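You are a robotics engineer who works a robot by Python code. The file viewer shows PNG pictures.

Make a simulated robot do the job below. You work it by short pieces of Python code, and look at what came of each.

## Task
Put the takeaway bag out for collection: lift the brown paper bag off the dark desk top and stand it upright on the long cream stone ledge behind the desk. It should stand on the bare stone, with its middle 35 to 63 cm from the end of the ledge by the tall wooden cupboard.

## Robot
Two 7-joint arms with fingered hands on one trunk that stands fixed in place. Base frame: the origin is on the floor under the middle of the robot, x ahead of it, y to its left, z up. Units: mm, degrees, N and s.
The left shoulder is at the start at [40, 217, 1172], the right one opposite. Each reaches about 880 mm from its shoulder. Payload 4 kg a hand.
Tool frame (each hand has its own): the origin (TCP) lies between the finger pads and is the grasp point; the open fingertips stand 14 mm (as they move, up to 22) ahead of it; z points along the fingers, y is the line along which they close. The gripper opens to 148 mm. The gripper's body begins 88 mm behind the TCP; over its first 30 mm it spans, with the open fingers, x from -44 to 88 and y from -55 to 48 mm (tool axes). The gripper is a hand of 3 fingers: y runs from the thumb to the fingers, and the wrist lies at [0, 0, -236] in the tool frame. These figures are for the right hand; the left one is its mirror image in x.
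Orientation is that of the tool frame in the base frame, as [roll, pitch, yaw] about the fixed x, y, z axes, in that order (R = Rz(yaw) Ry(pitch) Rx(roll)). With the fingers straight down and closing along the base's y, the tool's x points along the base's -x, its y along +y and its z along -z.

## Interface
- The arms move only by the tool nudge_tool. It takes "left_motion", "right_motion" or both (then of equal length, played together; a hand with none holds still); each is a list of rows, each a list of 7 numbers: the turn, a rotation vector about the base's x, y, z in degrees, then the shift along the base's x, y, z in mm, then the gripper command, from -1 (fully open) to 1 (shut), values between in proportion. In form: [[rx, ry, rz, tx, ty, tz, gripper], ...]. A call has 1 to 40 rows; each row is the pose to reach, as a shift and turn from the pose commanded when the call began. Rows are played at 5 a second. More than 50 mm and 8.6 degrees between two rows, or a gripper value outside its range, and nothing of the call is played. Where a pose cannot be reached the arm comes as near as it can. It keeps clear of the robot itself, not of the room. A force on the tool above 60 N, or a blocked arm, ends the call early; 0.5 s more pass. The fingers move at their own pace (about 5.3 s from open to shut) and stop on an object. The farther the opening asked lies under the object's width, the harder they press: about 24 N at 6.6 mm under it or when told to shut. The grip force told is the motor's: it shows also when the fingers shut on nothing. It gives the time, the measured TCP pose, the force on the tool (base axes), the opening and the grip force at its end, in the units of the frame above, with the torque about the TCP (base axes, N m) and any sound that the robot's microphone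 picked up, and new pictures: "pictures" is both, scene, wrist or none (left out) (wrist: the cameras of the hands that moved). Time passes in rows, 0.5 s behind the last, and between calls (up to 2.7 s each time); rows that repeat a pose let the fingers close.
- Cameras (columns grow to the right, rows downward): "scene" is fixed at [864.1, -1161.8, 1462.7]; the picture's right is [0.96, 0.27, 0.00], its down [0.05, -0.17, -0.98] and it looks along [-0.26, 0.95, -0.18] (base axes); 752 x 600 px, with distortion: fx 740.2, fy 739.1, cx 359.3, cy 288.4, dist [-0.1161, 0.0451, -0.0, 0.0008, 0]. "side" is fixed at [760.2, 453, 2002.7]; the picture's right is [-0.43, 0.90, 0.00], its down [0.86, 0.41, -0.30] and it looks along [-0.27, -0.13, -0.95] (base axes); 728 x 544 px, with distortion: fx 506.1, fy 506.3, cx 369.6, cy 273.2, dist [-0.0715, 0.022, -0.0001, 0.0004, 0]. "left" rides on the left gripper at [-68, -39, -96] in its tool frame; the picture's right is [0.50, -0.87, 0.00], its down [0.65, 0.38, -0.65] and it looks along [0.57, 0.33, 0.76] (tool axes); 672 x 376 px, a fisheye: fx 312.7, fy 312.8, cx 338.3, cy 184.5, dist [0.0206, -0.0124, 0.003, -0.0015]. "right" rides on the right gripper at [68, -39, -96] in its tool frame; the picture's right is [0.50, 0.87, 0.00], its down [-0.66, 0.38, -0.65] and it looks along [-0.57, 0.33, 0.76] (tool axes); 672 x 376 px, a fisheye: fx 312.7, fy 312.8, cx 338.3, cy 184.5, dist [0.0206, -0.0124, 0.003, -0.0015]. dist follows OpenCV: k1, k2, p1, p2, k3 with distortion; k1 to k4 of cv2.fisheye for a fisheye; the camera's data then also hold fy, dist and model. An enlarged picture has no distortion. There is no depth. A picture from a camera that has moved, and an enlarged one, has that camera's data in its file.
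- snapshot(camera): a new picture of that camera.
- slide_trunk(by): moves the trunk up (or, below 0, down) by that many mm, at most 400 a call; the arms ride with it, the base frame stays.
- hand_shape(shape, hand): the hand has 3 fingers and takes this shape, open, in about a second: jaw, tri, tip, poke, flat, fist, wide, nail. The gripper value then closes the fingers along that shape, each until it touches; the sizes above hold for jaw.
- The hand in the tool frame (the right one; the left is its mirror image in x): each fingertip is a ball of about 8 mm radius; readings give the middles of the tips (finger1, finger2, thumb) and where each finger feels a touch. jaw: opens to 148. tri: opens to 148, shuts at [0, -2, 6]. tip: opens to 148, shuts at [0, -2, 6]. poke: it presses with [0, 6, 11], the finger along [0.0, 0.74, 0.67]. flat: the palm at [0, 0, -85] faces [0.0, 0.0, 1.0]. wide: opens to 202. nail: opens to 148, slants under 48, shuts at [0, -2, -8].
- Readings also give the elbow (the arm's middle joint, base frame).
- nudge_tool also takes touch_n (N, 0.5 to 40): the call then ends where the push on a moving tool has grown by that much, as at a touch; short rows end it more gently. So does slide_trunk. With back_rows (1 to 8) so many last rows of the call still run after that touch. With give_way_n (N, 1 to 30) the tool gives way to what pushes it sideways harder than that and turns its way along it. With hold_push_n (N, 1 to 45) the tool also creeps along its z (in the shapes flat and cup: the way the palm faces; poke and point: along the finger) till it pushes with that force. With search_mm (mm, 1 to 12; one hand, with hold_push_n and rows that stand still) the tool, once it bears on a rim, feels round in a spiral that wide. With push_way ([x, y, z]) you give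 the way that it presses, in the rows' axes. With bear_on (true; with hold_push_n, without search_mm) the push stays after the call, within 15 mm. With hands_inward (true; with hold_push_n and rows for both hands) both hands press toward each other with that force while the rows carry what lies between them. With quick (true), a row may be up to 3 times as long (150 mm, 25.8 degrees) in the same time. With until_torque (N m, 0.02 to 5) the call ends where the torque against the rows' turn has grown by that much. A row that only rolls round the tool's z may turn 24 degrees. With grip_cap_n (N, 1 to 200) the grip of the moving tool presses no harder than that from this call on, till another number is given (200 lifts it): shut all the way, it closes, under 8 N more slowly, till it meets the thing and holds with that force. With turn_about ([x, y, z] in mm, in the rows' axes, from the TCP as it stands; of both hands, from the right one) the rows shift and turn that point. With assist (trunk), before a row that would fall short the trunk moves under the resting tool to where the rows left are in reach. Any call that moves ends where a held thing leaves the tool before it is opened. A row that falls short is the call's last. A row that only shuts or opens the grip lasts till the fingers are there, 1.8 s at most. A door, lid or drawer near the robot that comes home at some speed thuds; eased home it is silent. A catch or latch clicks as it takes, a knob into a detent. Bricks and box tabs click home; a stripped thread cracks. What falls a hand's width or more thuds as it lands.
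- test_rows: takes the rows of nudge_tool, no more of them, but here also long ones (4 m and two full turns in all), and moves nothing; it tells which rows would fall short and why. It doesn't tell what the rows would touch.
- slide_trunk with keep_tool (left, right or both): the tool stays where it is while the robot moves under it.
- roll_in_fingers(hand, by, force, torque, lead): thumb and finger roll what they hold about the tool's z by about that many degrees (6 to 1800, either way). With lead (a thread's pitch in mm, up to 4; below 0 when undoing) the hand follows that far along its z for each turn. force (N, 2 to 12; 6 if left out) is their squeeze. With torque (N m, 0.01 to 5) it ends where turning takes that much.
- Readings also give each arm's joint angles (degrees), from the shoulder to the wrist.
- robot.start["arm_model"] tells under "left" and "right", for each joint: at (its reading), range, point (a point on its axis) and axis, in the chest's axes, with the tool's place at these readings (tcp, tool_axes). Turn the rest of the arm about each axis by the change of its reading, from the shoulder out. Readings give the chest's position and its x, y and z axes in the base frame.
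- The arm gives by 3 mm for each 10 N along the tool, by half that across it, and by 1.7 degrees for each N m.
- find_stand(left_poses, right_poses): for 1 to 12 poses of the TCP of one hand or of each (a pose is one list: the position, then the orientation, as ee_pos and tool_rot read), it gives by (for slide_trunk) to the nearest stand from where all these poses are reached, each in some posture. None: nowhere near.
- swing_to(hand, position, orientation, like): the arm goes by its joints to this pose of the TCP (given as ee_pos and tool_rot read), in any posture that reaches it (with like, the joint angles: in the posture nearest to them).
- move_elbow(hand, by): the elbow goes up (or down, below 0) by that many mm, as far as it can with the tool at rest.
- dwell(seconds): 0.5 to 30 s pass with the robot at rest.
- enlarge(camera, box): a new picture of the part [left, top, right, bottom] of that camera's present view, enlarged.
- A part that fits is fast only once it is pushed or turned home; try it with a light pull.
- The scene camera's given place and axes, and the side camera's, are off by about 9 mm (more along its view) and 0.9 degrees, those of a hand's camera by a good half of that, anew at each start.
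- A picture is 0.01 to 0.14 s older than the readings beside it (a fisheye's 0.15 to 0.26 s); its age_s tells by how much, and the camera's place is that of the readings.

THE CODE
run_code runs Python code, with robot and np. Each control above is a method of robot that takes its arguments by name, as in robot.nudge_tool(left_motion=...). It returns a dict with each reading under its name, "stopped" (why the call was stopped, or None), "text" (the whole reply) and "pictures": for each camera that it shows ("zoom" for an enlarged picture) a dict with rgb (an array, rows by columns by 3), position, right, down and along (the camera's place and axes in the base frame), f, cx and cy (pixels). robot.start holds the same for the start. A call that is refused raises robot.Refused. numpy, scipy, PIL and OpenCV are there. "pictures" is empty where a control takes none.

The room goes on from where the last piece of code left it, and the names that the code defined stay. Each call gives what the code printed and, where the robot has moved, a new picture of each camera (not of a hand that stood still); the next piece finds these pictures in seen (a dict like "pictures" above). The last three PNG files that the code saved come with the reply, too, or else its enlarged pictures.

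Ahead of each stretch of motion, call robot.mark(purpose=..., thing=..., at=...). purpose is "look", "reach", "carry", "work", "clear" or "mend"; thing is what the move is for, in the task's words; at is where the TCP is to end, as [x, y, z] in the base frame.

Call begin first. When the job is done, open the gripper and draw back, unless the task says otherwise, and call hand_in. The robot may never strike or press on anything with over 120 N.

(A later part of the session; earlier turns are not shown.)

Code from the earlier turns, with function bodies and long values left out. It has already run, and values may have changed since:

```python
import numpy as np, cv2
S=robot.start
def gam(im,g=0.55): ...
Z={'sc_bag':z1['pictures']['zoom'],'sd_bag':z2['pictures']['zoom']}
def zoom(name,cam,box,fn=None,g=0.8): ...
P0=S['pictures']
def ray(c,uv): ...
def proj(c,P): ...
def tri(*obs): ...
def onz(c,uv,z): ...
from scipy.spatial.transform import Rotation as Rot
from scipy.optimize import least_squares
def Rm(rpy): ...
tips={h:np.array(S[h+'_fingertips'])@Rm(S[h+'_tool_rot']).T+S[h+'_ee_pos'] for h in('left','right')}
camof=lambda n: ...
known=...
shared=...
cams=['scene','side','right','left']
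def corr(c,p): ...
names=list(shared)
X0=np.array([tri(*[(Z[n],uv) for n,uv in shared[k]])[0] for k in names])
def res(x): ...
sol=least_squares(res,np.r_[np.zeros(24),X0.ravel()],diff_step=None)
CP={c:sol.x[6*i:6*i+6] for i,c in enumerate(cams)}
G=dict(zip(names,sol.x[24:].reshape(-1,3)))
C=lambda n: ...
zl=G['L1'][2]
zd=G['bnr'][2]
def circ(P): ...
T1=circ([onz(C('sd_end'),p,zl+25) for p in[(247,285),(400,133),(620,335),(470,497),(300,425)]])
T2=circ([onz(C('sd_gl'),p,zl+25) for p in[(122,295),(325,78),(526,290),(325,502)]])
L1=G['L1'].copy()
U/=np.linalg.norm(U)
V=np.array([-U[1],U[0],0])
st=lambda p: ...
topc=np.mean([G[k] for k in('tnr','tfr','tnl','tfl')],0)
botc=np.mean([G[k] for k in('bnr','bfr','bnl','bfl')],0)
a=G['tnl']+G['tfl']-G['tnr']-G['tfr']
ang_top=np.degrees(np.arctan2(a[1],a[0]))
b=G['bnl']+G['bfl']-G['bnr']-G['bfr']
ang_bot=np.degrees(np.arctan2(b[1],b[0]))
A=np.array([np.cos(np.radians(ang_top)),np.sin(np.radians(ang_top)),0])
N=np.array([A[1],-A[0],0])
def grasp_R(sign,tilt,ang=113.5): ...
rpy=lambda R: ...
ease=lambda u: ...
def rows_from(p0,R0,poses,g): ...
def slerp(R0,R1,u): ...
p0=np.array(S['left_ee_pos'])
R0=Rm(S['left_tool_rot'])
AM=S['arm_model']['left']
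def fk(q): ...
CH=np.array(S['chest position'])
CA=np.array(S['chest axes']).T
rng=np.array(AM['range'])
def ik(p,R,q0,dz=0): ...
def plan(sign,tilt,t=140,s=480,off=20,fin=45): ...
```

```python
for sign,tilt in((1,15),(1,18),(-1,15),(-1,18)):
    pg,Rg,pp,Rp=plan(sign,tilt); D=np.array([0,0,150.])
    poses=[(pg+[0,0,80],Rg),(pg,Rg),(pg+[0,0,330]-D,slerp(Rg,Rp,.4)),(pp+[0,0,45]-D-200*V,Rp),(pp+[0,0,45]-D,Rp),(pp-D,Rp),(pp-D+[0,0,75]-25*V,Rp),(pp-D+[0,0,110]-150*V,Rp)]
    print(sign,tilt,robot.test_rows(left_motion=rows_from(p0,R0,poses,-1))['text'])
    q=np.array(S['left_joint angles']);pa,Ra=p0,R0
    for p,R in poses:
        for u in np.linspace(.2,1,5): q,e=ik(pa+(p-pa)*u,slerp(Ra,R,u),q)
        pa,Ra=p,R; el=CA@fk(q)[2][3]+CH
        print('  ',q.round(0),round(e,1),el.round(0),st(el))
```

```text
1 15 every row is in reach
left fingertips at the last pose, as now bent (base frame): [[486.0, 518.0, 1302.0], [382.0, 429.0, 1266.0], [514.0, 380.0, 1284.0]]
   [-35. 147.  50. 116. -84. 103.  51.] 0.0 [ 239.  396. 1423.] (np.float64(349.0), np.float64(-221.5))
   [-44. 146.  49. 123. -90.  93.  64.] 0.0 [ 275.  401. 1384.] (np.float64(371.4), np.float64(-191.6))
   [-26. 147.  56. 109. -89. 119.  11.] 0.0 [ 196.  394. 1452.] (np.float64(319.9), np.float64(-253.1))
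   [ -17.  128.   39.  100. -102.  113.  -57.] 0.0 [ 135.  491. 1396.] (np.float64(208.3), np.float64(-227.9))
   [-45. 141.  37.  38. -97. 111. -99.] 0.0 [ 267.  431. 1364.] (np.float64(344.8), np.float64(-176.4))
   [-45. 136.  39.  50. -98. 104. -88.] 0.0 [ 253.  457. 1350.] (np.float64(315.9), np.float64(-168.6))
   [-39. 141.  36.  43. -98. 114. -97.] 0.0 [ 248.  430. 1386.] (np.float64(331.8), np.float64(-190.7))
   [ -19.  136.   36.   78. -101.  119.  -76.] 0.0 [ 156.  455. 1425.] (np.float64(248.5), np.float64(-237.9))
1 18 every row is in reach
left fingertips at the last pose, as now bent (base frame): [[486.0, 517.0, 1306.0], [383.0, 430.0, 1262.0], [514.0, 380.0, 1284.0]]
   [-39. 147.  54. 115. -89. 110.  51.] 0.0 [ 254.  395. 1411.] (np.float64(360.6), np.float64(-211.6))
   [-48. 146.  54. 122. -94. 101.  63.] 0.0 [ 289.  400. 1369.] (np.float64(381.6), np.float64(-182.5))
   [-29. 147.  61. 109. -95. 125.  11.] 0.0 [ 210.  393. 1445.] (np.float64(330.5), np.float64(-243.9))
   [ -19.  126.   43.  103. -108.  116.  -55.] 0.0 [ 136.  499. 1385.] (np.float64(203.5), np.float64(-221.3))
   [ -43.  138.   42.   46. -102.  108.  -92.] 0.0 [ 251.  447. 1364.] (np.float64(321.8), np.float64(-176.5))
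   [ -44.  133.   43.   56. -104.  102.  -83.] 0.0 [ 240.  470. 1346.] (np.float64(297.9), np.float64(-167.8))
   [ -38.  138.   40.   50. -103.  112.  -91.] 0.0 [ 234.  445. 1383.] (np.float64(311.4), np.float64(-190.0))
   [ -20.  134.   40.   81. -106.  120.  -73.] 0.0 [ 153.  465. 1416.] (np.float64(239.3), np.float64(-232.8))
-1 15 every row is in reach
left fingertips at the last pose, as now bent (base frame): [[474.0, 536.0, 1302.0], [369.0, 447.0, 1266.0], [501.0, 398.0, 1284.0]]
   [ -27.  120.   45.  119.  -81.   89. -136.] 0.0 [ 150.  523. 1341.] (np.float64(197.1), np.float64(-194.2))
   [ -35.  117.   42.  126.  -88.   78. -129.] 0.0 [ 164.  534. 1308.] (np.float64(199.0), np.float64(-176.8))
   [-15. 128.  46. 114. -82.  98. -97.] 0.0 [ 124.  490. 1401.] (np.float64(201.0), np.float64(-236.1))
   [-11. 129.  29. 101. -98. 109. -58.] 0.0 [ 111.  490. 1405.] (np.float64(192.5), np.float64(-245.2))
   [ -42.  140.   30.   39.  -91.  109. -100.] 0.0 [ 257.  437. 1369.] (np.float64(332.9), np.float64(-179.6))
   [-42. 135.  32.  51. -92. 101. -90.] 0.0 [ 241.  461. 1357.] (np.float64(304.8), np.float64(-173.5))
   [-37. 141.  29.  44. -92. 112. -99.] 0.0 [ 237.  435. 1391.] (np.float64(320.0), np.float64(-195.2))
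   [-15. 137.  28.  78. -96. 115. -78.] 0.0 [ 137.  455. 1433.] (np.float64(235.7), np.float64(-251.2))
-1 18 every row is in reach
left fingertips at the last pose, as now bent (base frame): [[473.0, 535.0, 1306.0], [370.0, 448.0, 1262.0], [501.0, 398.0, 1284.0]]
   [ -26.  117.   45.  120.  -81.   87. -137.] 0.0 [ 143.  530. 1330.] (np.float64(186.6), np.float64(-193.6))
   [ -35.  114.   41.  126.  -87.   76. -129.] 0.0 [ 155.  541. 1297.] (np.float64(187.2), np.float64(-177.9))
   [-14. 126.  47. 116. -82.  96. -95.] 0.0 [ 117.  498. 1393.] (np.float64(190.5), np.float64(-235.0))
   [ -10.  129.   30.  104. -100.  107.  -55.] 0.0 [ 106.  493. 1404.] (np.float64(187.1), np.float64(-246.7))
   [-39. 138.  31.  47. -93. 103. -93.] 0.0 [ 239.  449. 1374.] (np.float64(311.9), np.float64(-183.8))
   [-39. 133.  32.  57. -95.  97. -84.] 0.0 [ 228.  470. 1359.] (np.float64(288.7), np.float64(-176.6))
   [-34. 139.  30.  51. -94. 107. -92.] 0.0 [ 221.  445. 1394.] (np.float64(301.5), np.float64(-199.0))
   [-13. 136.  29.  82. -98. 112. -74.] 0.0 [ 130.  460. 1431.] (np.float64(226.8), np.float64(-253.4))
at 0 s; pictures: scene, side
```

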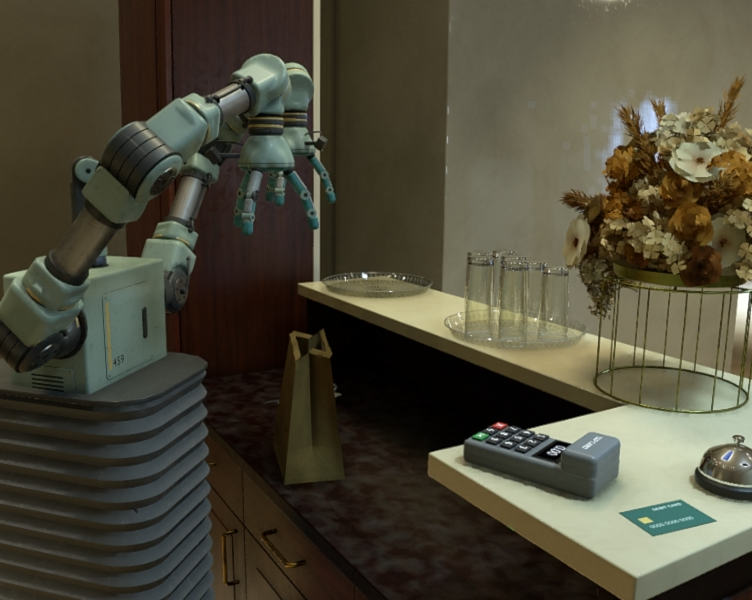

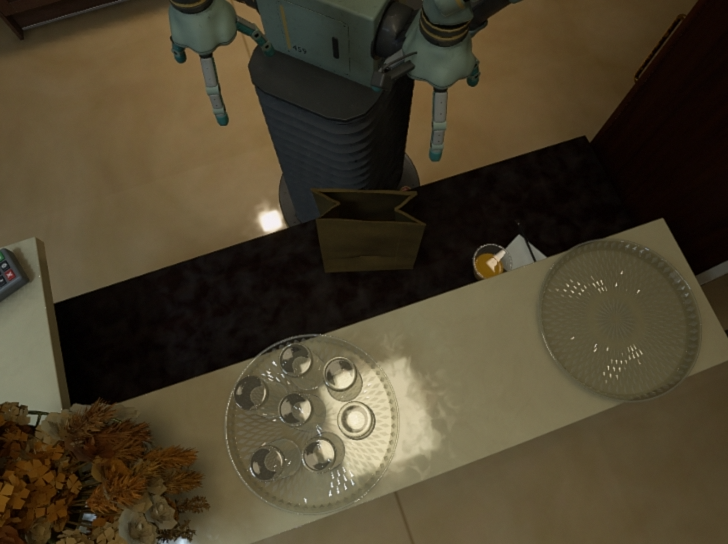

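```python
Rg=grasp_R(-1,15); pg=topc+A*15+N*12.5; pg[2]=1042
pre=pg+[0,0,80]; n=15
poses=[(p0+(pre-p0)*np.array([ease(i/(n-2)),ease(i/(n-2)),ease(i/n)]),slerp(R0,Rg,ease(i/n))) for i in range(1,n+1)]
def show(r):
    print({k:r.get(k) for k in('stopped','clock','left_ee_pos','left_tool_rot','left_force','left_torque','left_finger_gap','left_gripper_force','left_fingertips')})
robot.mark(purpose='reach',thing='brown paper bag',at=pg.round(1).tolist())
r=robot.nudge_tool(left_motion=rows_from(p0,R0,poses,-1)); print(r['text'])
pc,Rc=pre.copy(),Rg.copy()
zoom('sc_pre','scene',[230,230,400,400]);zoom('l_pre','left',[130,0,560,376])
```

```text
clock: 3.6
left_ee_pos: [382.1, 273.9, 1123.5]
left_tool_rot: [179.9, 15.2, 113.6]
left_force: [0.5, -0.7, -0.6]
left_torque: [0.01, 0.02, 0.0]
left_finger_gap: 148.1
left_gripper_force: 0.0
left_shape: jaw
left_fingertips: [[-71.0, 41.3, 5.4], [70.6, 41.3, 6.3], [-0.5, -81.9, 5.9]]
left_joint angles: [-28.9, 119.4, 49.1, 120.8, -82.3, 90.3, -133.9]
left_elbow: [154.6, 525.1, 1336.0]
right_ee_pos: [383.7, 8.9, 1343.2]
right_tool_rot: [180.0, -0.2, 179.9]
right_force: [-0.5, 0.4, 0.5]
right_torque: [-0.01, 0.02, -0.02]
right_finger_gap: 147.8
right_gripper_force: 0.0
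right_shape: jaw
right_fingertips: [[70.8, 40.4, 6.1], [-71.6, 40.9, 6.1], [0.4, -82.3, 5.1]]
right_joint angles: [139.8, 5.2, -88.8, 65.2, -105.5, 149.0, 99.5]
right_elbow: [278.2, -219.5, 1449.5]
left joints allow a turn about the tool's z of: [30.0, -320.0]
trunk travel left (down, up): [-343.0, 163.0]
chest position: [4.8, 1.5, 1170.8]
chest axes: [[1.0, 0.0, -0.0034], [0.0, 1.0, -0.0016], [0.0034, 0.0016, 1.0]]
at 4 s; pictures: scene, left, side, sc_pre.png, l_pre.png
```

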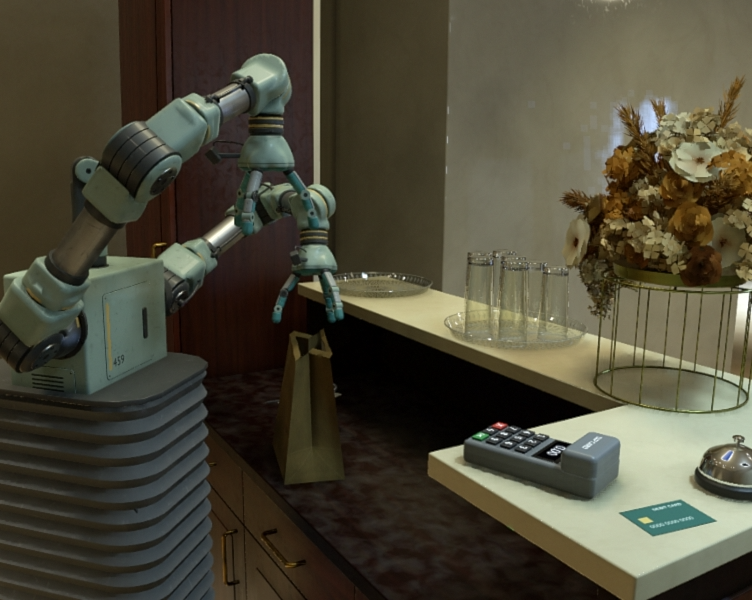

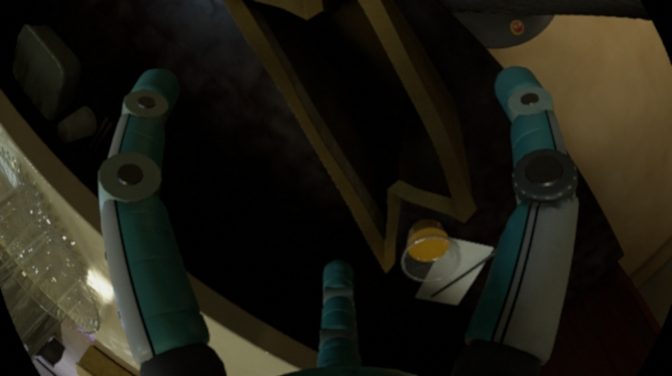

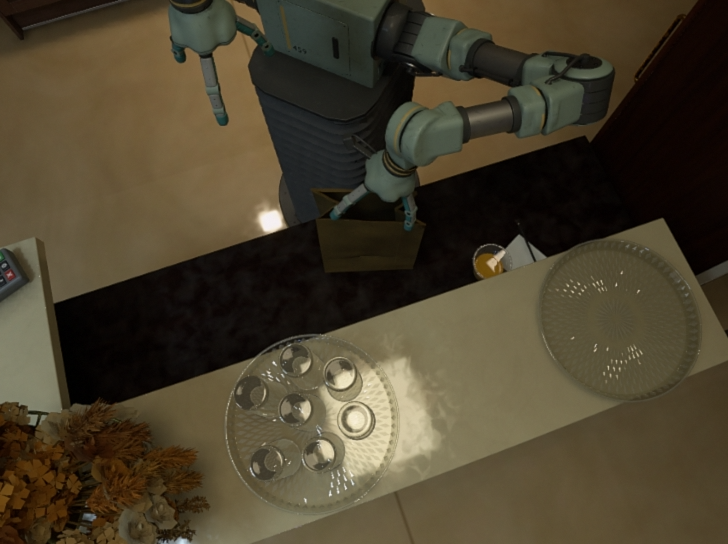

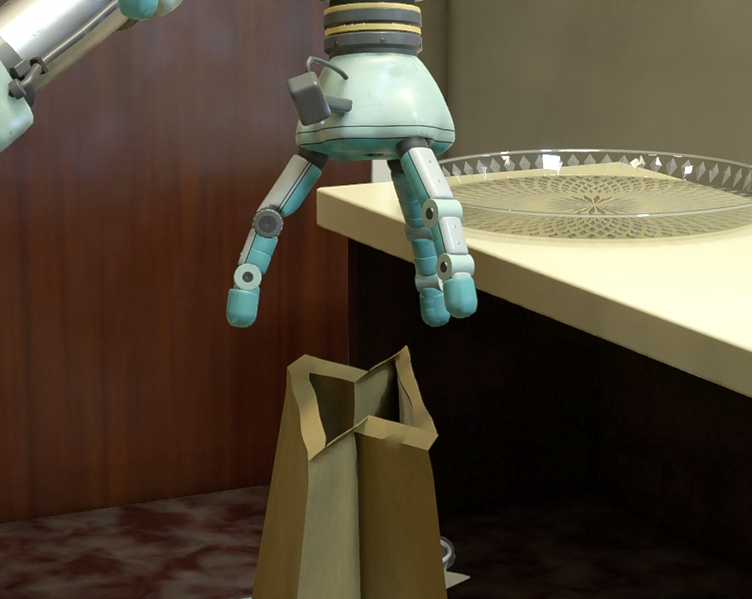

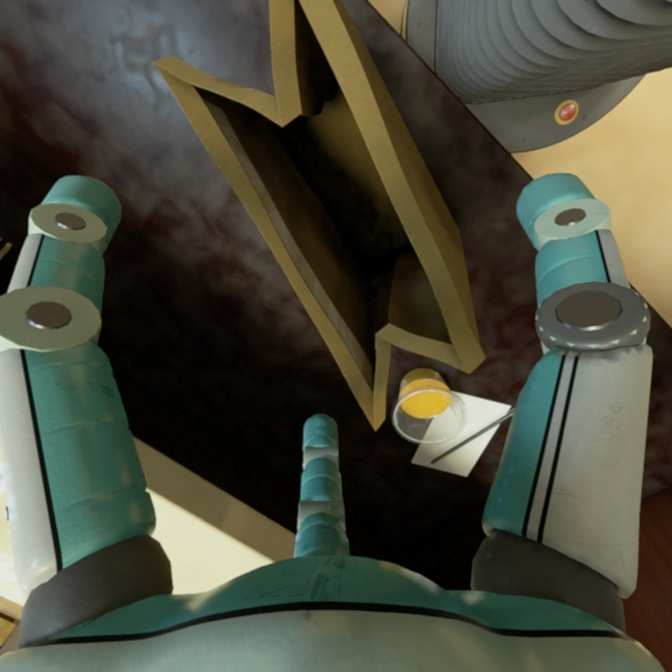

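```python
# hand camera correction carried along in the tool frame
Rn=Rm(r['left_tool_rot']); M=Rn@R0.T
cl=corr(Z['l_pre'],np.r_[M@CP['left'][:3],M@CP['left'][3:]])
tp=np.array(r['left_fingertips'])@Rn.T+r['left_ee_pos']
for c in(Z['l_pre'],cl):
    print('tips',proj(c,tp).round(0).tolist())
    for k,uv in(('tfr',(156,61)),('tfl',(377,431)),('tnl',(480,366)),('gr',(283,126)),('gl',(382,326))):
        d=onz(c,uv,G[k][2])-G[k]; print(k,proj(c,G[k]).round(0),uv,'dA,dN',round(d@A,1),round(d@N,1))
print('scene tips',proj(C('sc_pre'),tp).round(0).tolist())
print([(round((p-topc)@A,1),round((p-topc)@N,1),round(p[2],1)) for p in tp])
```

```text
tips [[66.0, 198.0], [317.0, 433.0], [561.0, 194.0]]
tfr [[145.  40.]] (156, 61) dA,dN 7.2 0.5
tfl [[378. 433.]] (377, 431) dA,dN -1.7 -0.3
tnl [[483. 369.]] (480, 366) dA,dN -2.4 0.9
gr [[285. 105.]] (283, 126) dA,dN 5.8 4.4
gl [[384. 332.]] (382, 326) dA,dN -3.6 -0.7
tips [[61.0, 211.0], [312.0, 439.0], [547.0, 206.0]]
tfr [[140.  53.]] (156, 61) dA,dN 5.2 -4.0
tfl [[374. 438.]] (377, 431) dA,dN -4.2 -4.2
tnl [[477. 374.]] (480, 366) dA,dN -4.5 -3.0
gr [[278. 116.]] (283, 126) dA,dN 3.9 0.1
gl [[378. 338.]] (382, 326) dA,dN -5.7 -4.7
scene tips [[462.0, 301.0], [437.0, 313.0], [243.0, 313.0]]
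[(np.float64(-55.6), np.float64(53.8), np.float64(1137.0)), (np.float64(80.8), np.float64(52.7), np.float64(1099.0)), (np.float64(11.2), np.float64(-69.9), np.float64(1117.8))]
at 4 s; pictures: none, as the robot has not moved
```

```python
pg=topc+A*16+N*12; pg[2]=1039
n=6
poses=[(pc+(pg-pc)*ease(i/n),Rg) for i in range(1,n+1)]+[(pg,Rg)]*3
g=[-1]*n+[1]*3
robot.mark(purpose='reach',thing='brown paper bag',at=pg.round(1).tolist())
r=robot.nudge_tool(left_motion=rows_from(pc,Rc,poses,g),grip_cap_n=12); print(r['text'])
pc=pg.copy(); rg=r
zoom('sc_g','scene',[220,280,400,500]);
```

```text
clock: 12.0
left_ee_pos: [379.4, 274.1, 1039.8]
left_tool_rot: [-180.0, 15.2, 113.7]
left_force: [-0.6, 0.5, -0.6]
left_mean force: [0.17, 0.11, 0.18]
left_torque: [-0.05, 0.02, 0.02]
left_finger_gap: 0.1
left_gripper_force: 11.4
left_shape: jaw
left_fingertips: [[-4.7, 5.4, 8.0], [7.2, 4.8, 7.7], [-0.1, -9.8, 7.9]]
left_joint angles: [-36.3, 116.5, 44.2, 128.0, -89.1, 78.1, -125.8]
left_elbow: [165.4, 535.2, 1305.9]
right_ee_pos: [383.8, 9.1, 1343.2]
right_tool_rot: [180.0, -0.2, -180.0]
right_force: [0.1, 0.7, 0.3]
right_mean force: [0.01, -0.1, -0.01]
right_torque: [-0.05, -0.02, -0.04]
right_finger_gap: 147.8
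right_gripper_force: 0.0
right_shape: jaw
right_fingertips: [[70.8, 40.4, 6.1], [-71.6, 40.9, 6.1], [0.4, -82.3, 5.1]]
right_joint angles: [139.8, 5.1, -88.8, 65.2, -105.5, 149.0, 99.5]
right_elbow: [278.2, -219.5, 1449.5]
left joints allow a turn about the tool's z of: [40.0, -300.0]
trunk travel left (down, up): [-343.0, 163.0]
chest position: [5.0, 1.6, 1170.8]
chest axes: [[1.0, 0.0, -0.0036], [0.0, 1.0, -0.0017], [0.0036, 0.0017, 1.0]]
at 12 s; pictures: scene, left, side, sc_g.png
```

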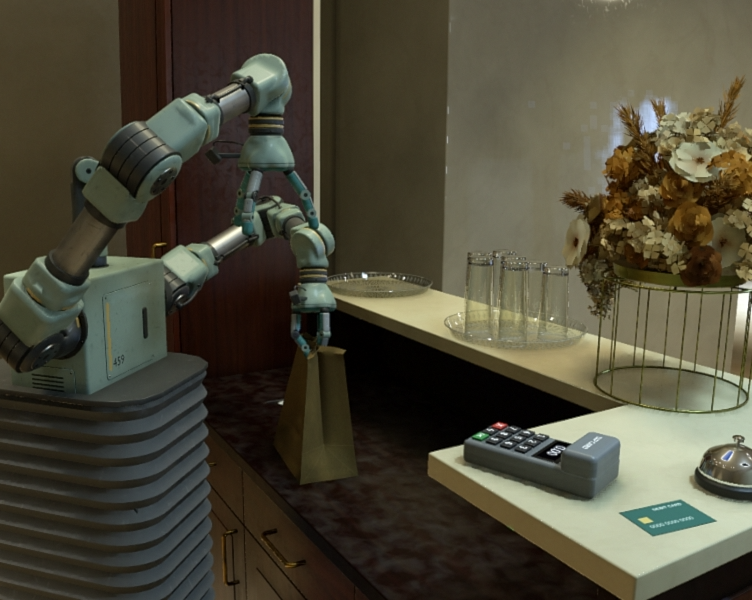

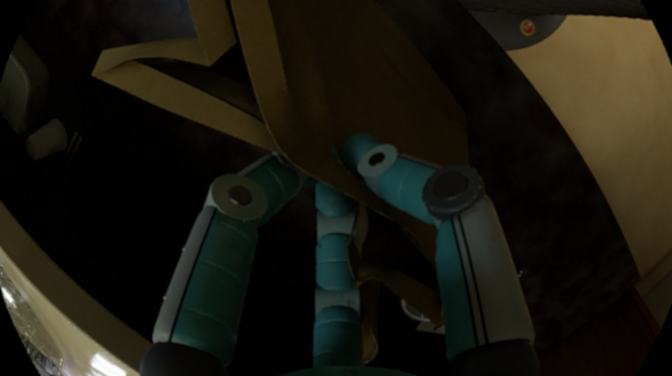

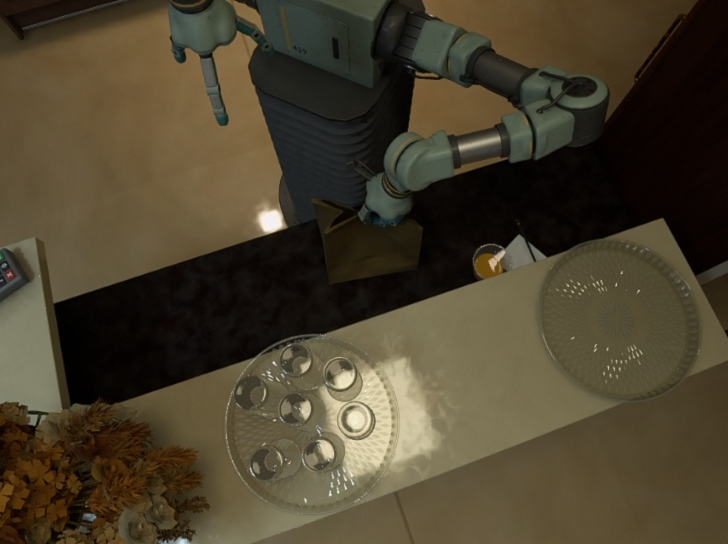

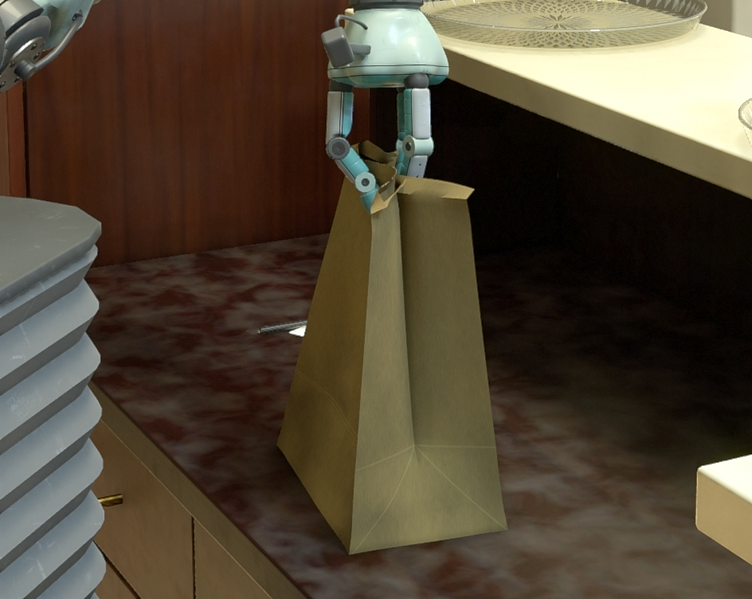

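```python
zoom('sd_g','side',[290,160,450,300],g=.6);zoom('l_g','left',[220,80,460,280],g=.7)
for k,uv in(('bnr',(350,554)),('bfr',(508,530)),('bnl',(277,444))): print(k,onz(C('sc_g'),uv,zd),G[k].round(1))
```

```text
bnr [392.8 136.6 803.2] [362.5 129.7 803.2]
bfr [494.8 209.3 803.2] [471.9 186.  803.1]
bnl [261.3 316.9 803.2] [260.  317.3 803.6]
at 12 s; pictures: sd_g.png, l_g.png
```

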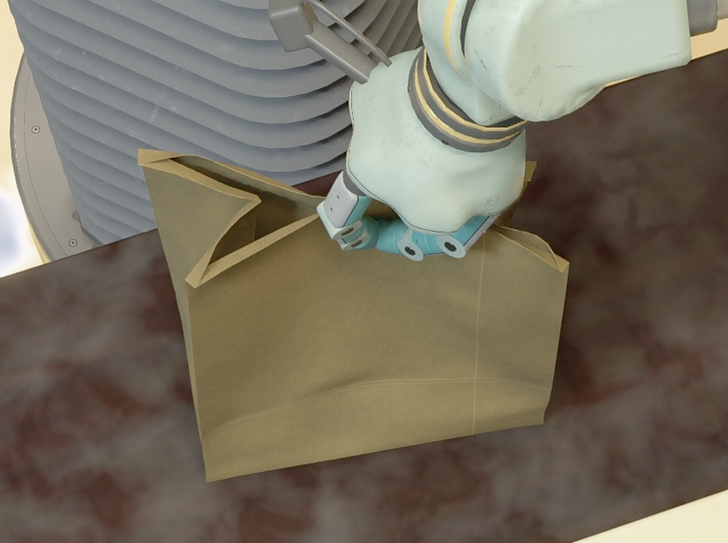

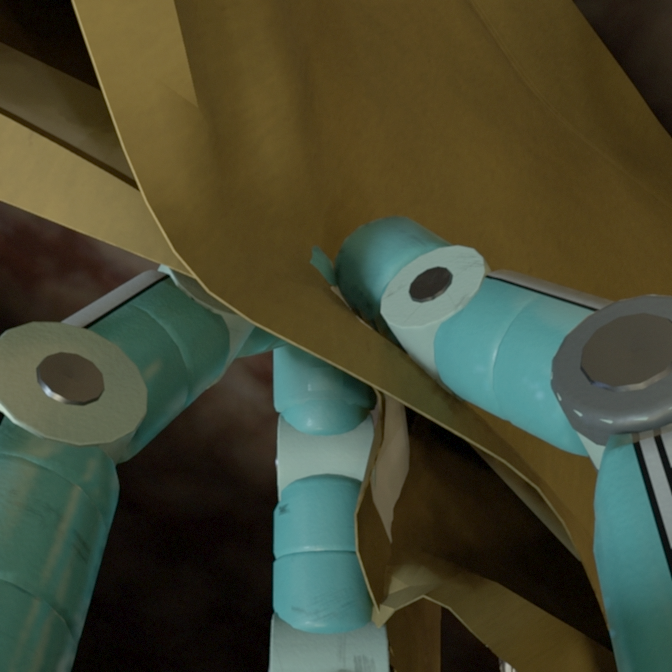

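```python
robot.mark(purpose='carry',thing='brown paper bag',at=(pg+[0,0,150]).round(1).tolist())
r=robot.slide_trunk(by=150); print(r['text'])
pc=pc+[0,0,150]
zoom('sc_l','scene',[220,210,400,430]);zoom('sd_l','side',[290,170,470,310],g=.6);
```

```text
clock: 14.6
left_ee_pos: [379.8, 274.3, 1190.1]
left_tool_rot: [179.9, 15.2, 113.7]
left_force: [0.8, -0.5, -1.3]
left_torque: [0.03, 0.0, 0.0]
left_finger_gap: 0.1
left_gripper_force: 12.0
left_shape: jaw
left_fingertips: [[-4.7, 5.4, 8.0], [7.2, 4.8, 7.7], [-0.1, -9.8, 7.9]]
left_joint angles: [-37.4, 115.8, 45.7, 128.2, -90.0, 79.0, -125.6]
left_elbow: [165.7, 536.7, 1451.2]
right_ee_pos: [383.3, 8.5, 1493.3]
right_tool_rot: [180.0, -0.2, -180.0]
right_force: [0.3, -0.5, -0.5]
right_torque: [0.0, 0.02, 0.01]
right_finger_gap: 147.8
right_gripper_force: 0.1
right_shape: jaw
right_fingertips: [[70.8, 40.4, 6.1], [-71.6, 40.9, 6.1], [0.4, -82.3, 5.1]]
right_joint angles: [139.6, 5.2, -88.5, 65.5, -105.5, 148.9, 99.9]
right_elbow: [277.3, -222.0, 1603.3]
trunk travel left (down, up): [-493.0, 13.0]
chest position: [5.0, 2.9, 1320.9]
chest axes: [[1.0, 0.0, -0.0039], [0.0, 1.0, -0.0018], [0.0039, 0.0018, 1.0]]
at 15 s; pictures: scene, right, left, side, sc_l.png, sd_l.png
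```

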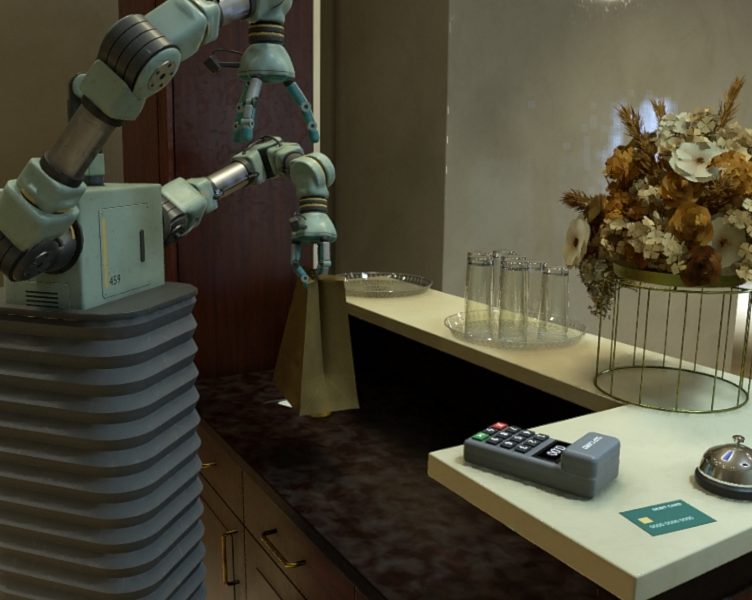

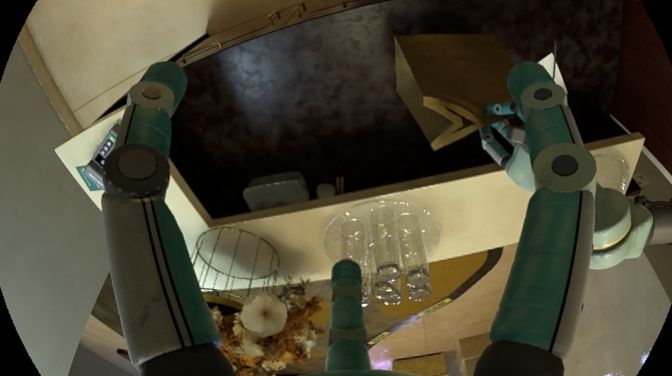

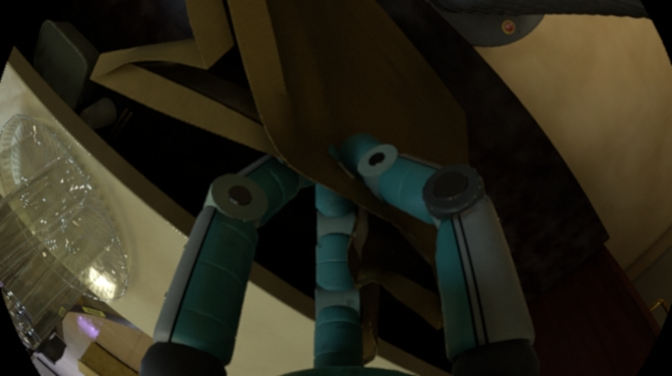

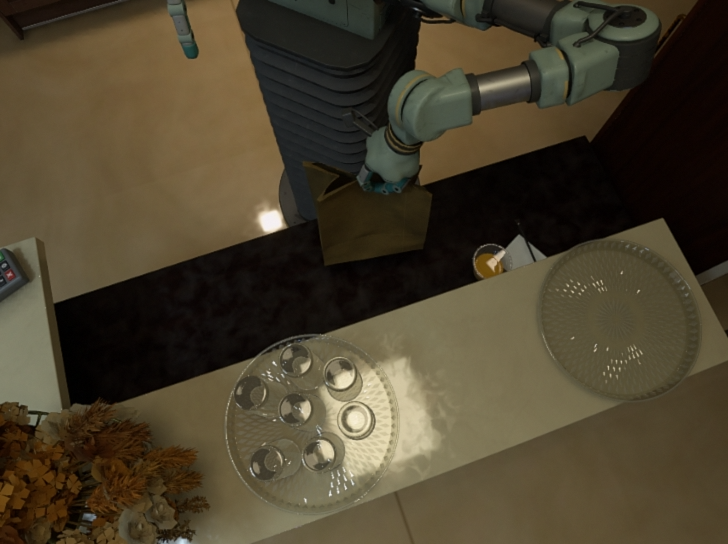

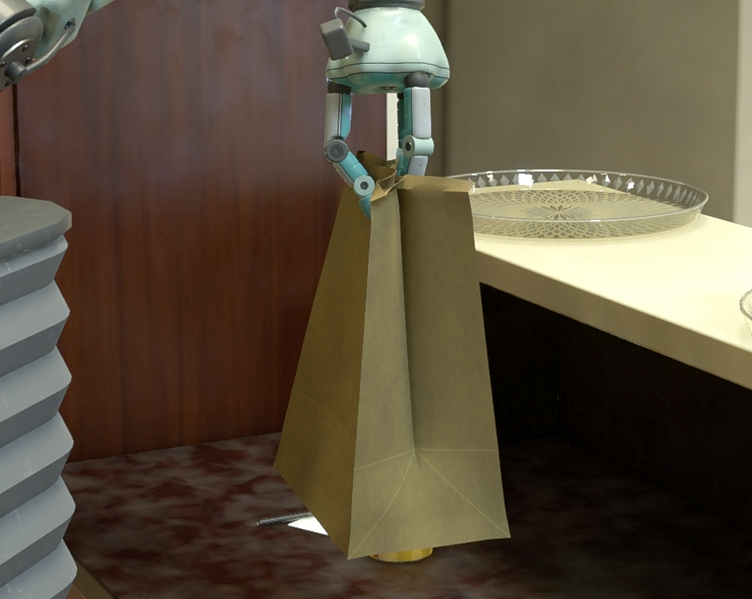

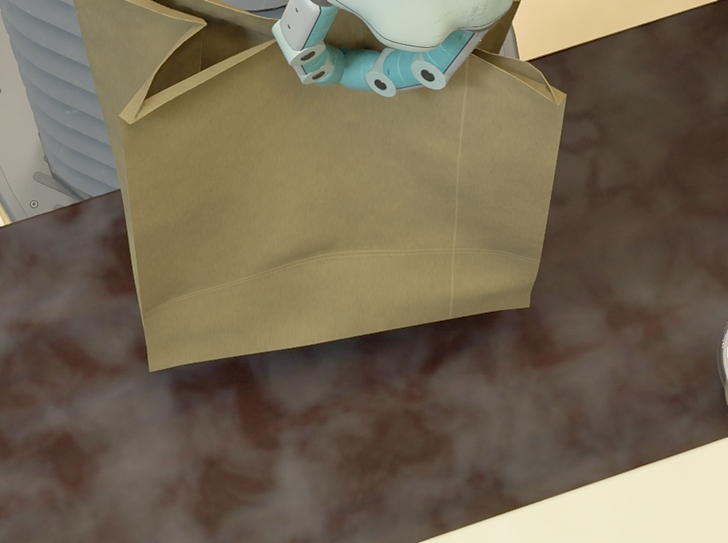

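```python
print('bfr',tri((C('sc_l'),(510,537)),(C('sd_l'),(149,372))))
zb=zd+150
B=np.array([onz(C('sc_l'),(349,559),zb),onz(C('sd_l'),(149,372),zb),onz(C('sd_l'),(530,306),zb),onz(C('sc_l'),(274,465),zb)])
print(B)
e=B[2]-B[1]; angb=np.degrees(np.arctan2(e[1],e[0])); eh=e/np.linalg.norm(e); nh=np.array([eh[1],-eh[0],0])
bc=(B[1]+B[2])/2-nh*62; print(angb,np.linalg.norm(e),bc,B.mean(0),bc-pc)
corn=np.array([bc+i*eh*110+j*nh*63 for i in(-1,1) for j in(-1,1)])-pc
turn=225-angb
Rz=lambda a:Rot.from_euler('z',a,degrees=True).as_matrix()
tgt=L1+480*U+140*V; pp=tgt+Rz(turn)@(pc-bc); Rp=Rz(turn)@Rc
hov=pp+[0,0,38]; print(pp,st(pp),turn)
n=28;poses=[]
for i in range(1,n+1):
    u=i/n; h=ease((u-.2)/.8); R=Rz(turn*ease(u/.8))
    p=pc+(hov-pc)*np.array([h,h,0]); p[2]=pc[2]+(hov[2]+22-pc[2])*ease(u/.48)-22*ease((u-.6)/.4)
    poses.append((p,R@Rc)); cc=corn@R.T+p
    print(i,p.round(0),'tmax',round(((cc-L1)@V).max()),'s',round(((cc-L1)@U).min()),round(((cc-L1)@U).max()),'over',round(cc[0,2]-zl),'ymin',round(cc[:,1].min()))
rows=rows_from(pc,Rc,poses,1)
print(robot.test_rows(left_motion=rows+rows_from(pc,Rc,[(pp,Rp),(pp+[0,0,70]-15*V,Rp)],1))['text'])
```

```text
bfr (array([495.6, 210.5, 951.6]), [0.6, 0.6])
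[[397.1 128.5 953.2]
 [496.7 211.1 953.2]
 [367.  387.6 953.2]
 [261.  319.9 953.2]]
126.31009001873075 219.03045450347767 [381.88891114 262.636384   953.2       ] [380.45  261.775 953.2  ] [   0.54706086  -13.16860387 -235.8       ]
[ 573.90841775  556.15091506 1325.25504004] (np.float64(472.6), np.float64(129.1)) 98.68990998126925
1 [ 381.  276. 1192.] tmax -136 s 427 662 over -134 ymin 137
2 [ 381.  276. 1200.] tmax -138 s 428 661 over -126 ymin 137
3 [ 381.  276. 1212.] tmax -142 s 431 660 over -113 ymin 138
4 [ 381.  276. 1229.] tmax -148 s 434 657 over -96 ymin 140
5 [ 381.  276. 1249.] tmax -143 s 433 659 over -77 ymin 143
6 [ 381.  276. 1271.] tmax -134 s 429 664 over -55 ymin 147
7 [ 383.  278. 1294.] tmax -120 s 425 668 over -32 ymin 155
8 [ 387.  284. 1316.] tmax -104 s 421 670 over -9 ymin 168
9 [ 392.  291. 1337.] tmax -84 s 418 671 over 12 ymin 185
10 [ 399.  302. 1355.] tmax -63 s 416 669 over 30 ymin 207
11 [ 408.  314. 1370.] tmax -40 s 414 664 over 44 ymin 232
12 [ 418.  329. 1380.] tmax -17 s 414 658 over 54 ymin 256
13 [ 429.  345. 1385.] tmax 7 s 415 649 over 59 ymin 261
14 [ 441.  362. 1385.] tmax 30 s 417 638 over 60 ymin 269
15 [ 454.  381. 1385.] tmax 53 s 420 625 over 60 ymin 280
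16 [ 467.  400. 1385.] tmax 76 s 423 612 over 60 ymin 293
17 [ 480.  420. 1385.] tmax 97 s 426 599 over 60 ymin 308
18 [ 494.  439. 1385.] tmax 118 s 428 587 over 59 ymin 324
19 [ 507.  459. 1383.] tmax 138 s 429 576 over 58 ymin 341
20 [ 519.  477. 1381.] tmax 158 s 430 566 over 56 ymin 358
21 [ 531.  494. 1378.] tmax 177 s 429 559 over 53 ymin 374
22 [ 542.  509. 1375.] tmax 194 s 427 553 over 50 ymin 390
23 [ 551.  523. 1372.] tmax 211 s 424 550 over 47 ymin 403
24 [ 559.  535. 1369.] tmax 224 s 422 548 over 44 ymin 415
25 [ 566.  544. 1367.] tmax 235 s 420 546 over 42 ymin 424
26 [ 570.  551. 1365.] tmax 243 s 418 544 over 40 ymin 431
27 [ 573.  555. 1364.] tmax 248 s 417 543 over 38 ymin 435
28 [ 574.  556. 1363.] tmax 250 s 417 543 over 38 ymin 436
every row is in reach
left fingertips at the last pose, as now bent (base frame): [[564.0, 552.0, 1391.0], [556.0, 546.0, 1389.0], [568.0, 537.0, 1390.0]]
at 15 s; pictures: scene, side
```

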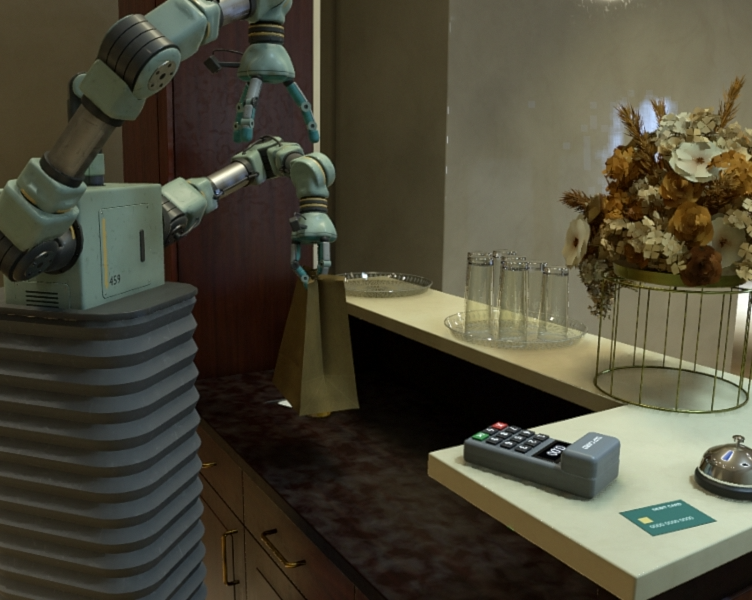

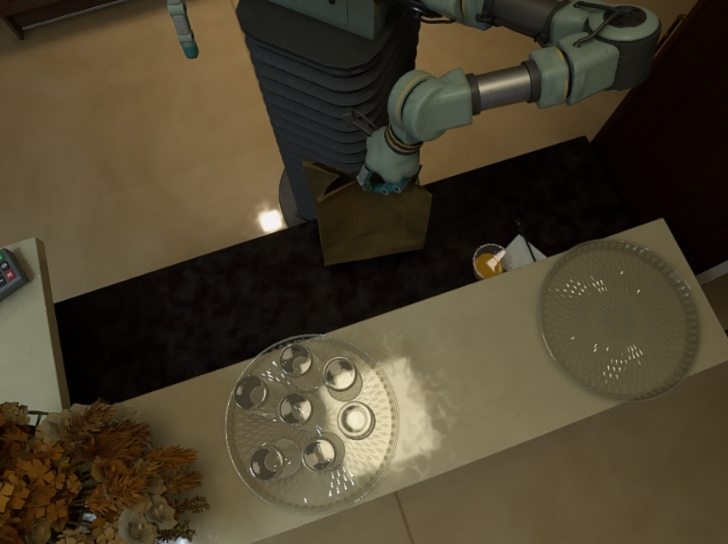

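```python
robot.mark(purpose='carry',thing='brown paper bag',at=pp.round(1).tolist())
r=robot.nudge_tool(left_motion=rows); show(r)
if r['stopped'] is None: pc,Rc=poses[-1]
zoom('sc_h','scene',[330,130,540,360]);zoom('sd_h','side',[360,250,620,490],g=.8);zoom('r_h','right',[380,130,560,320]);
```

```text
{'stopped': None, 'clock': 21.5, 'left_ee_pos': [572.3, 555.9, 1366.2], 'left_tool_rot': [-180.0, 15.2, -147.9], 'left_force': [0.2, -0.3, 0.4], 'left_torque': [0.0, -0.03, 0.0], 'left_finger_gap': 0.1, 'left_gripper_force': 12.6, 'left_fingertips': [[-3.6, 5.8, 8.3], [7.2, 4.8, 7.7], [0.3, -10.0, 7.2]]}
at 22 s; pictures: scene, left, side, sc_h.png, sd_h.png, r_h.png
```

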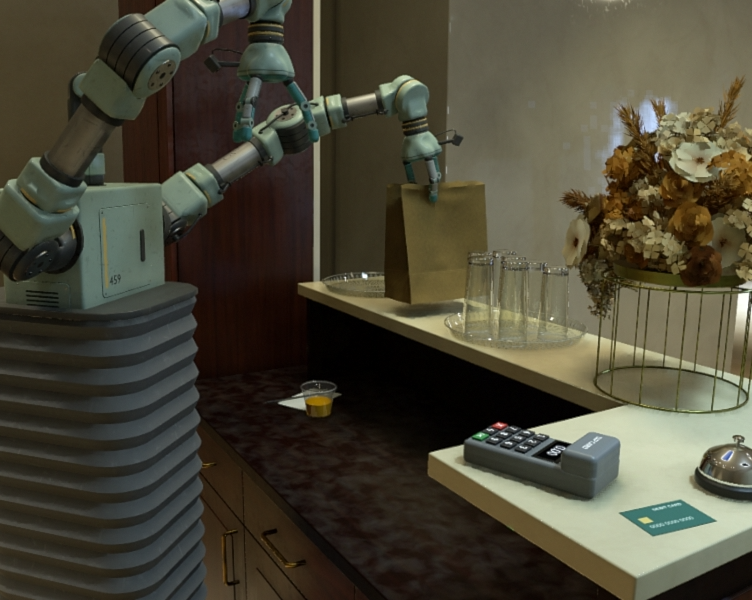

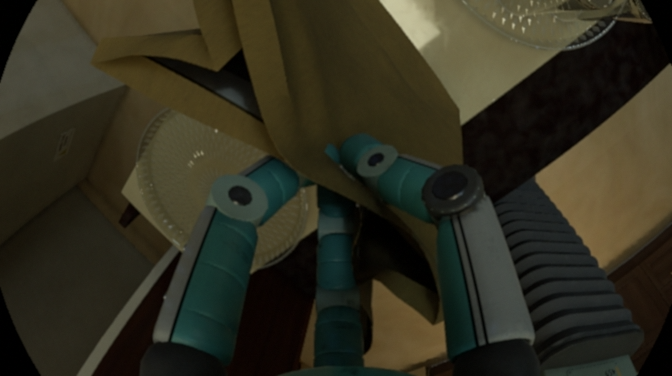

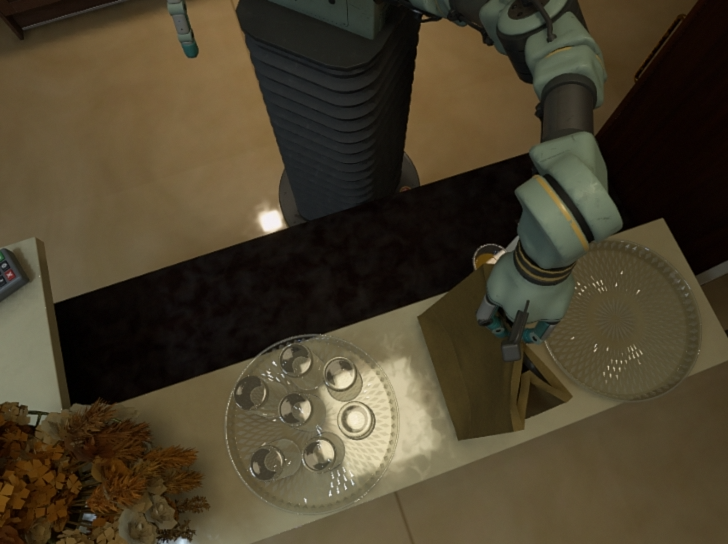

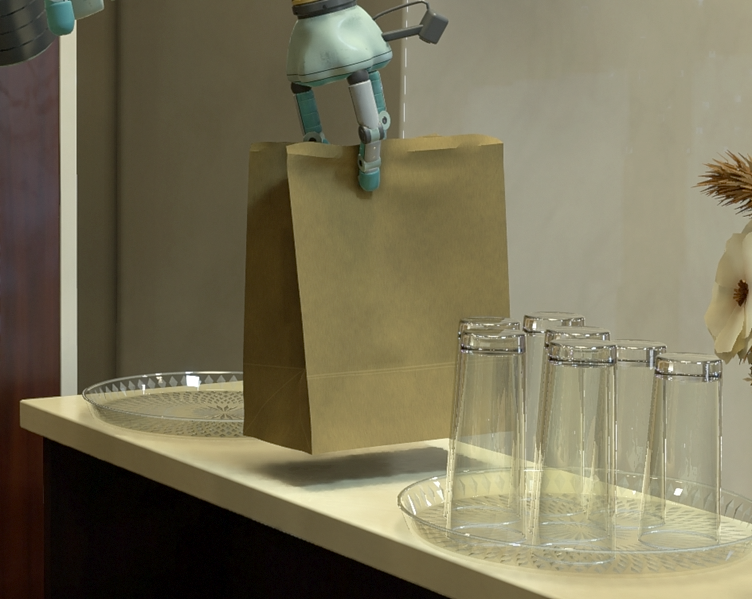

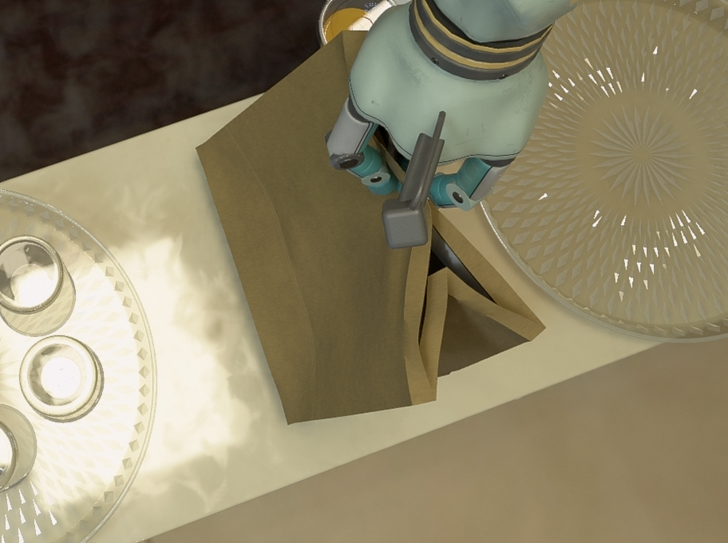

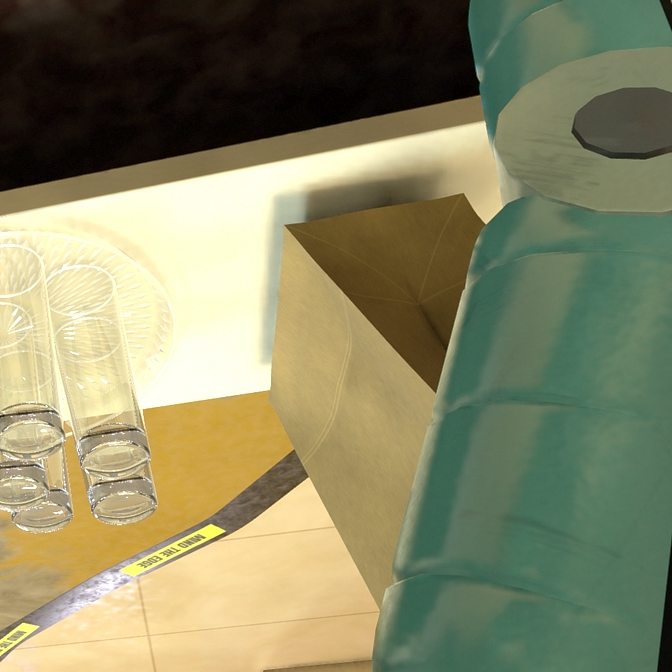

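```python
for o in([(C('sc_h'),(312,454)),(C('sd_h'),(196,148))],[(C('sc_h'),(312,454)),(C('sd_h'),(196,148)),(C('r_h'),(285,225))],[(C('sc_h'),(511,432)),(C('sd_h'),(289,424))],[(C('r_h'),(270,400)),(C('sd_h'),(289,424))],[(C('sc_h'),(243,435)),(C('r_h'),(463,194))]):
    p,e=tri(*o); print(p,e,st(p),round(p[2]-zl,1))
p=onz(C('sc_h'),(243,435),zl+40);print(st(p))
print(r['text'])
zoom('l_h','left',[80,0,340,200],g=.7);
```

```text
[ 551.9  440.4 1124.4] [0.4, 0.4] (np.float64(539.0), np.float64(31.7)) 34.9
[ 552.4  440.2 1124.9] [0.9, 0.3, 0.8] (np.float64(539.5), np.float64(31.9)) 35.4
[ 710.9  588.4 1125.5] [1.8, 1.8] (np.float64(546.7), np.float64(248.8)) 36.0
[ 713.4  587.4 1130.8] [0.5, 0.5] (np.float64(549.1), np.float64(249.8)) 41.3
[ 468.   533.5 1119.9] [1.3, 1.3] (np.float64(413.8), np.float64(38.1)) 30.4
(np.float64(458.6), np.float64(9.5))
clock: 21.5
left_ee_pos: [572.3, 555.9, 1366.2]
left_tool_rot: [-180.0, 15.2, -147.9]
left_force: [0.2, -0.3, 0.4]
left_torque: [0.0, -0.03, 0.0]
left_finger_gap: 0.1
left_gripper_force: 12.6
left_shape: jaw
left_fingertips: [[-3.6, 5.8, 8.3], [7.2, 4.8, 7.7], [0.3, -10.0, 7.2]]
left_joint angles: [-43.4, 140.4, 32.9, 39.8, -90.3, 107.0, -105.6]
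left_elbow: [259.0, 436.6, 1516.7]
right_ee_pos: [384.0, 8.6, 1493.3]
right_tool_rot: [180.0, -0.2, -180.0]
right_force: [0.5, 0.4, -0.4]
right_torque: [0.01, 0.0, 0.01]
right_finger_gap: 147.8
right_gripper_force: 0.1
right_shape: jaw
right_fingertips: [[70.8, 40.4, 6.1], [-71.6, 40.9, 6.1], [0.4, -82.3, 5.1]]
right_joint angles: [139.7, 5.3, -88.4, 65.7, -105.4, 148.9, 100.1]
right_elbow: [278.5, -221.5, 1604.0]
left joints allow a turn about the tool's z of: [60.0, -280.0]
trunk travel left (down, up): [-493.0, 13.0]
chest position: [5.7, 2.8, 1321.9]
chest axes: [[1.0, 0.0, -0.0042], [0.0, 1.0, -0.0019], [0.0042, 0.0019, 1.0]]
at 22 s; pictures: l_h.png
```

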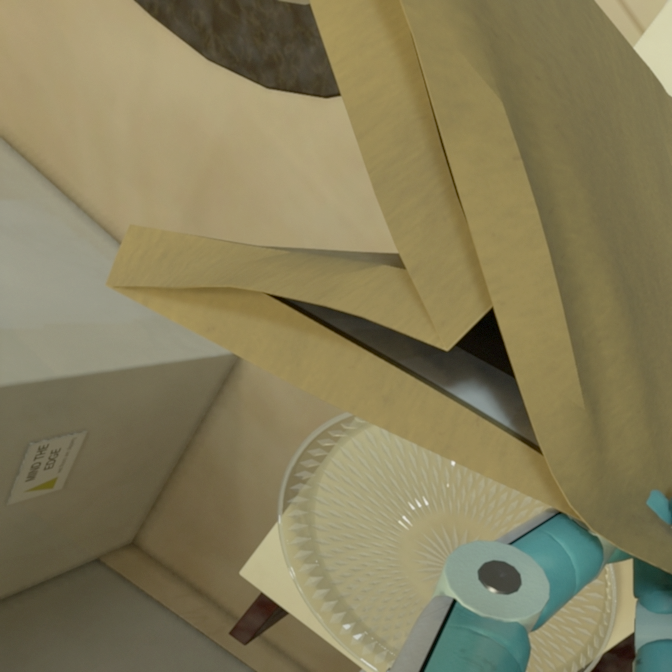

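```python
pl=pp+2*V+[0,0,1.5]; n=7
poses=[(pc+(pl-pc)*ease(i/n),Rc) for i in range(1,n+1)]
robot.mark(purpose='carry',thing='brown paper bag',at=pl.round(1).tolist())
r=robot.nudge_tool(left_motion=rows_from(pc,Rc,poses,1)); show(r)
if r['stopped'] is None: pc=pl
zoom('sc_p','scene',[330,130,540,360]);zoom('sd_p','side',[360,250,620,490],g=.8);zoom('r_p','right',[380,130,560,320]);
```

```text
{'stopped': None, 'clock': 23.3, 'left_ee_pos': [572.5, 555.5, 1329.6], 'left_tool_rot': [-180.0, 15.1, -147.9], 'left_force': [-0.2, 0.0, 0.1], 'left_torque': [-0.04, 0.06, -0.01], 'left_finger_gap': 0.1, 'left_gripper_force': 11.7, 'left_fingertips': [[-3.6, 5.8, 8.3], [7.2, 4.8, 7.7], [0.3, -10.0, 7.2]]}
at 23 s; pictures: scene, left, side, sc_p.png, sd_p.png, r_p.png
```

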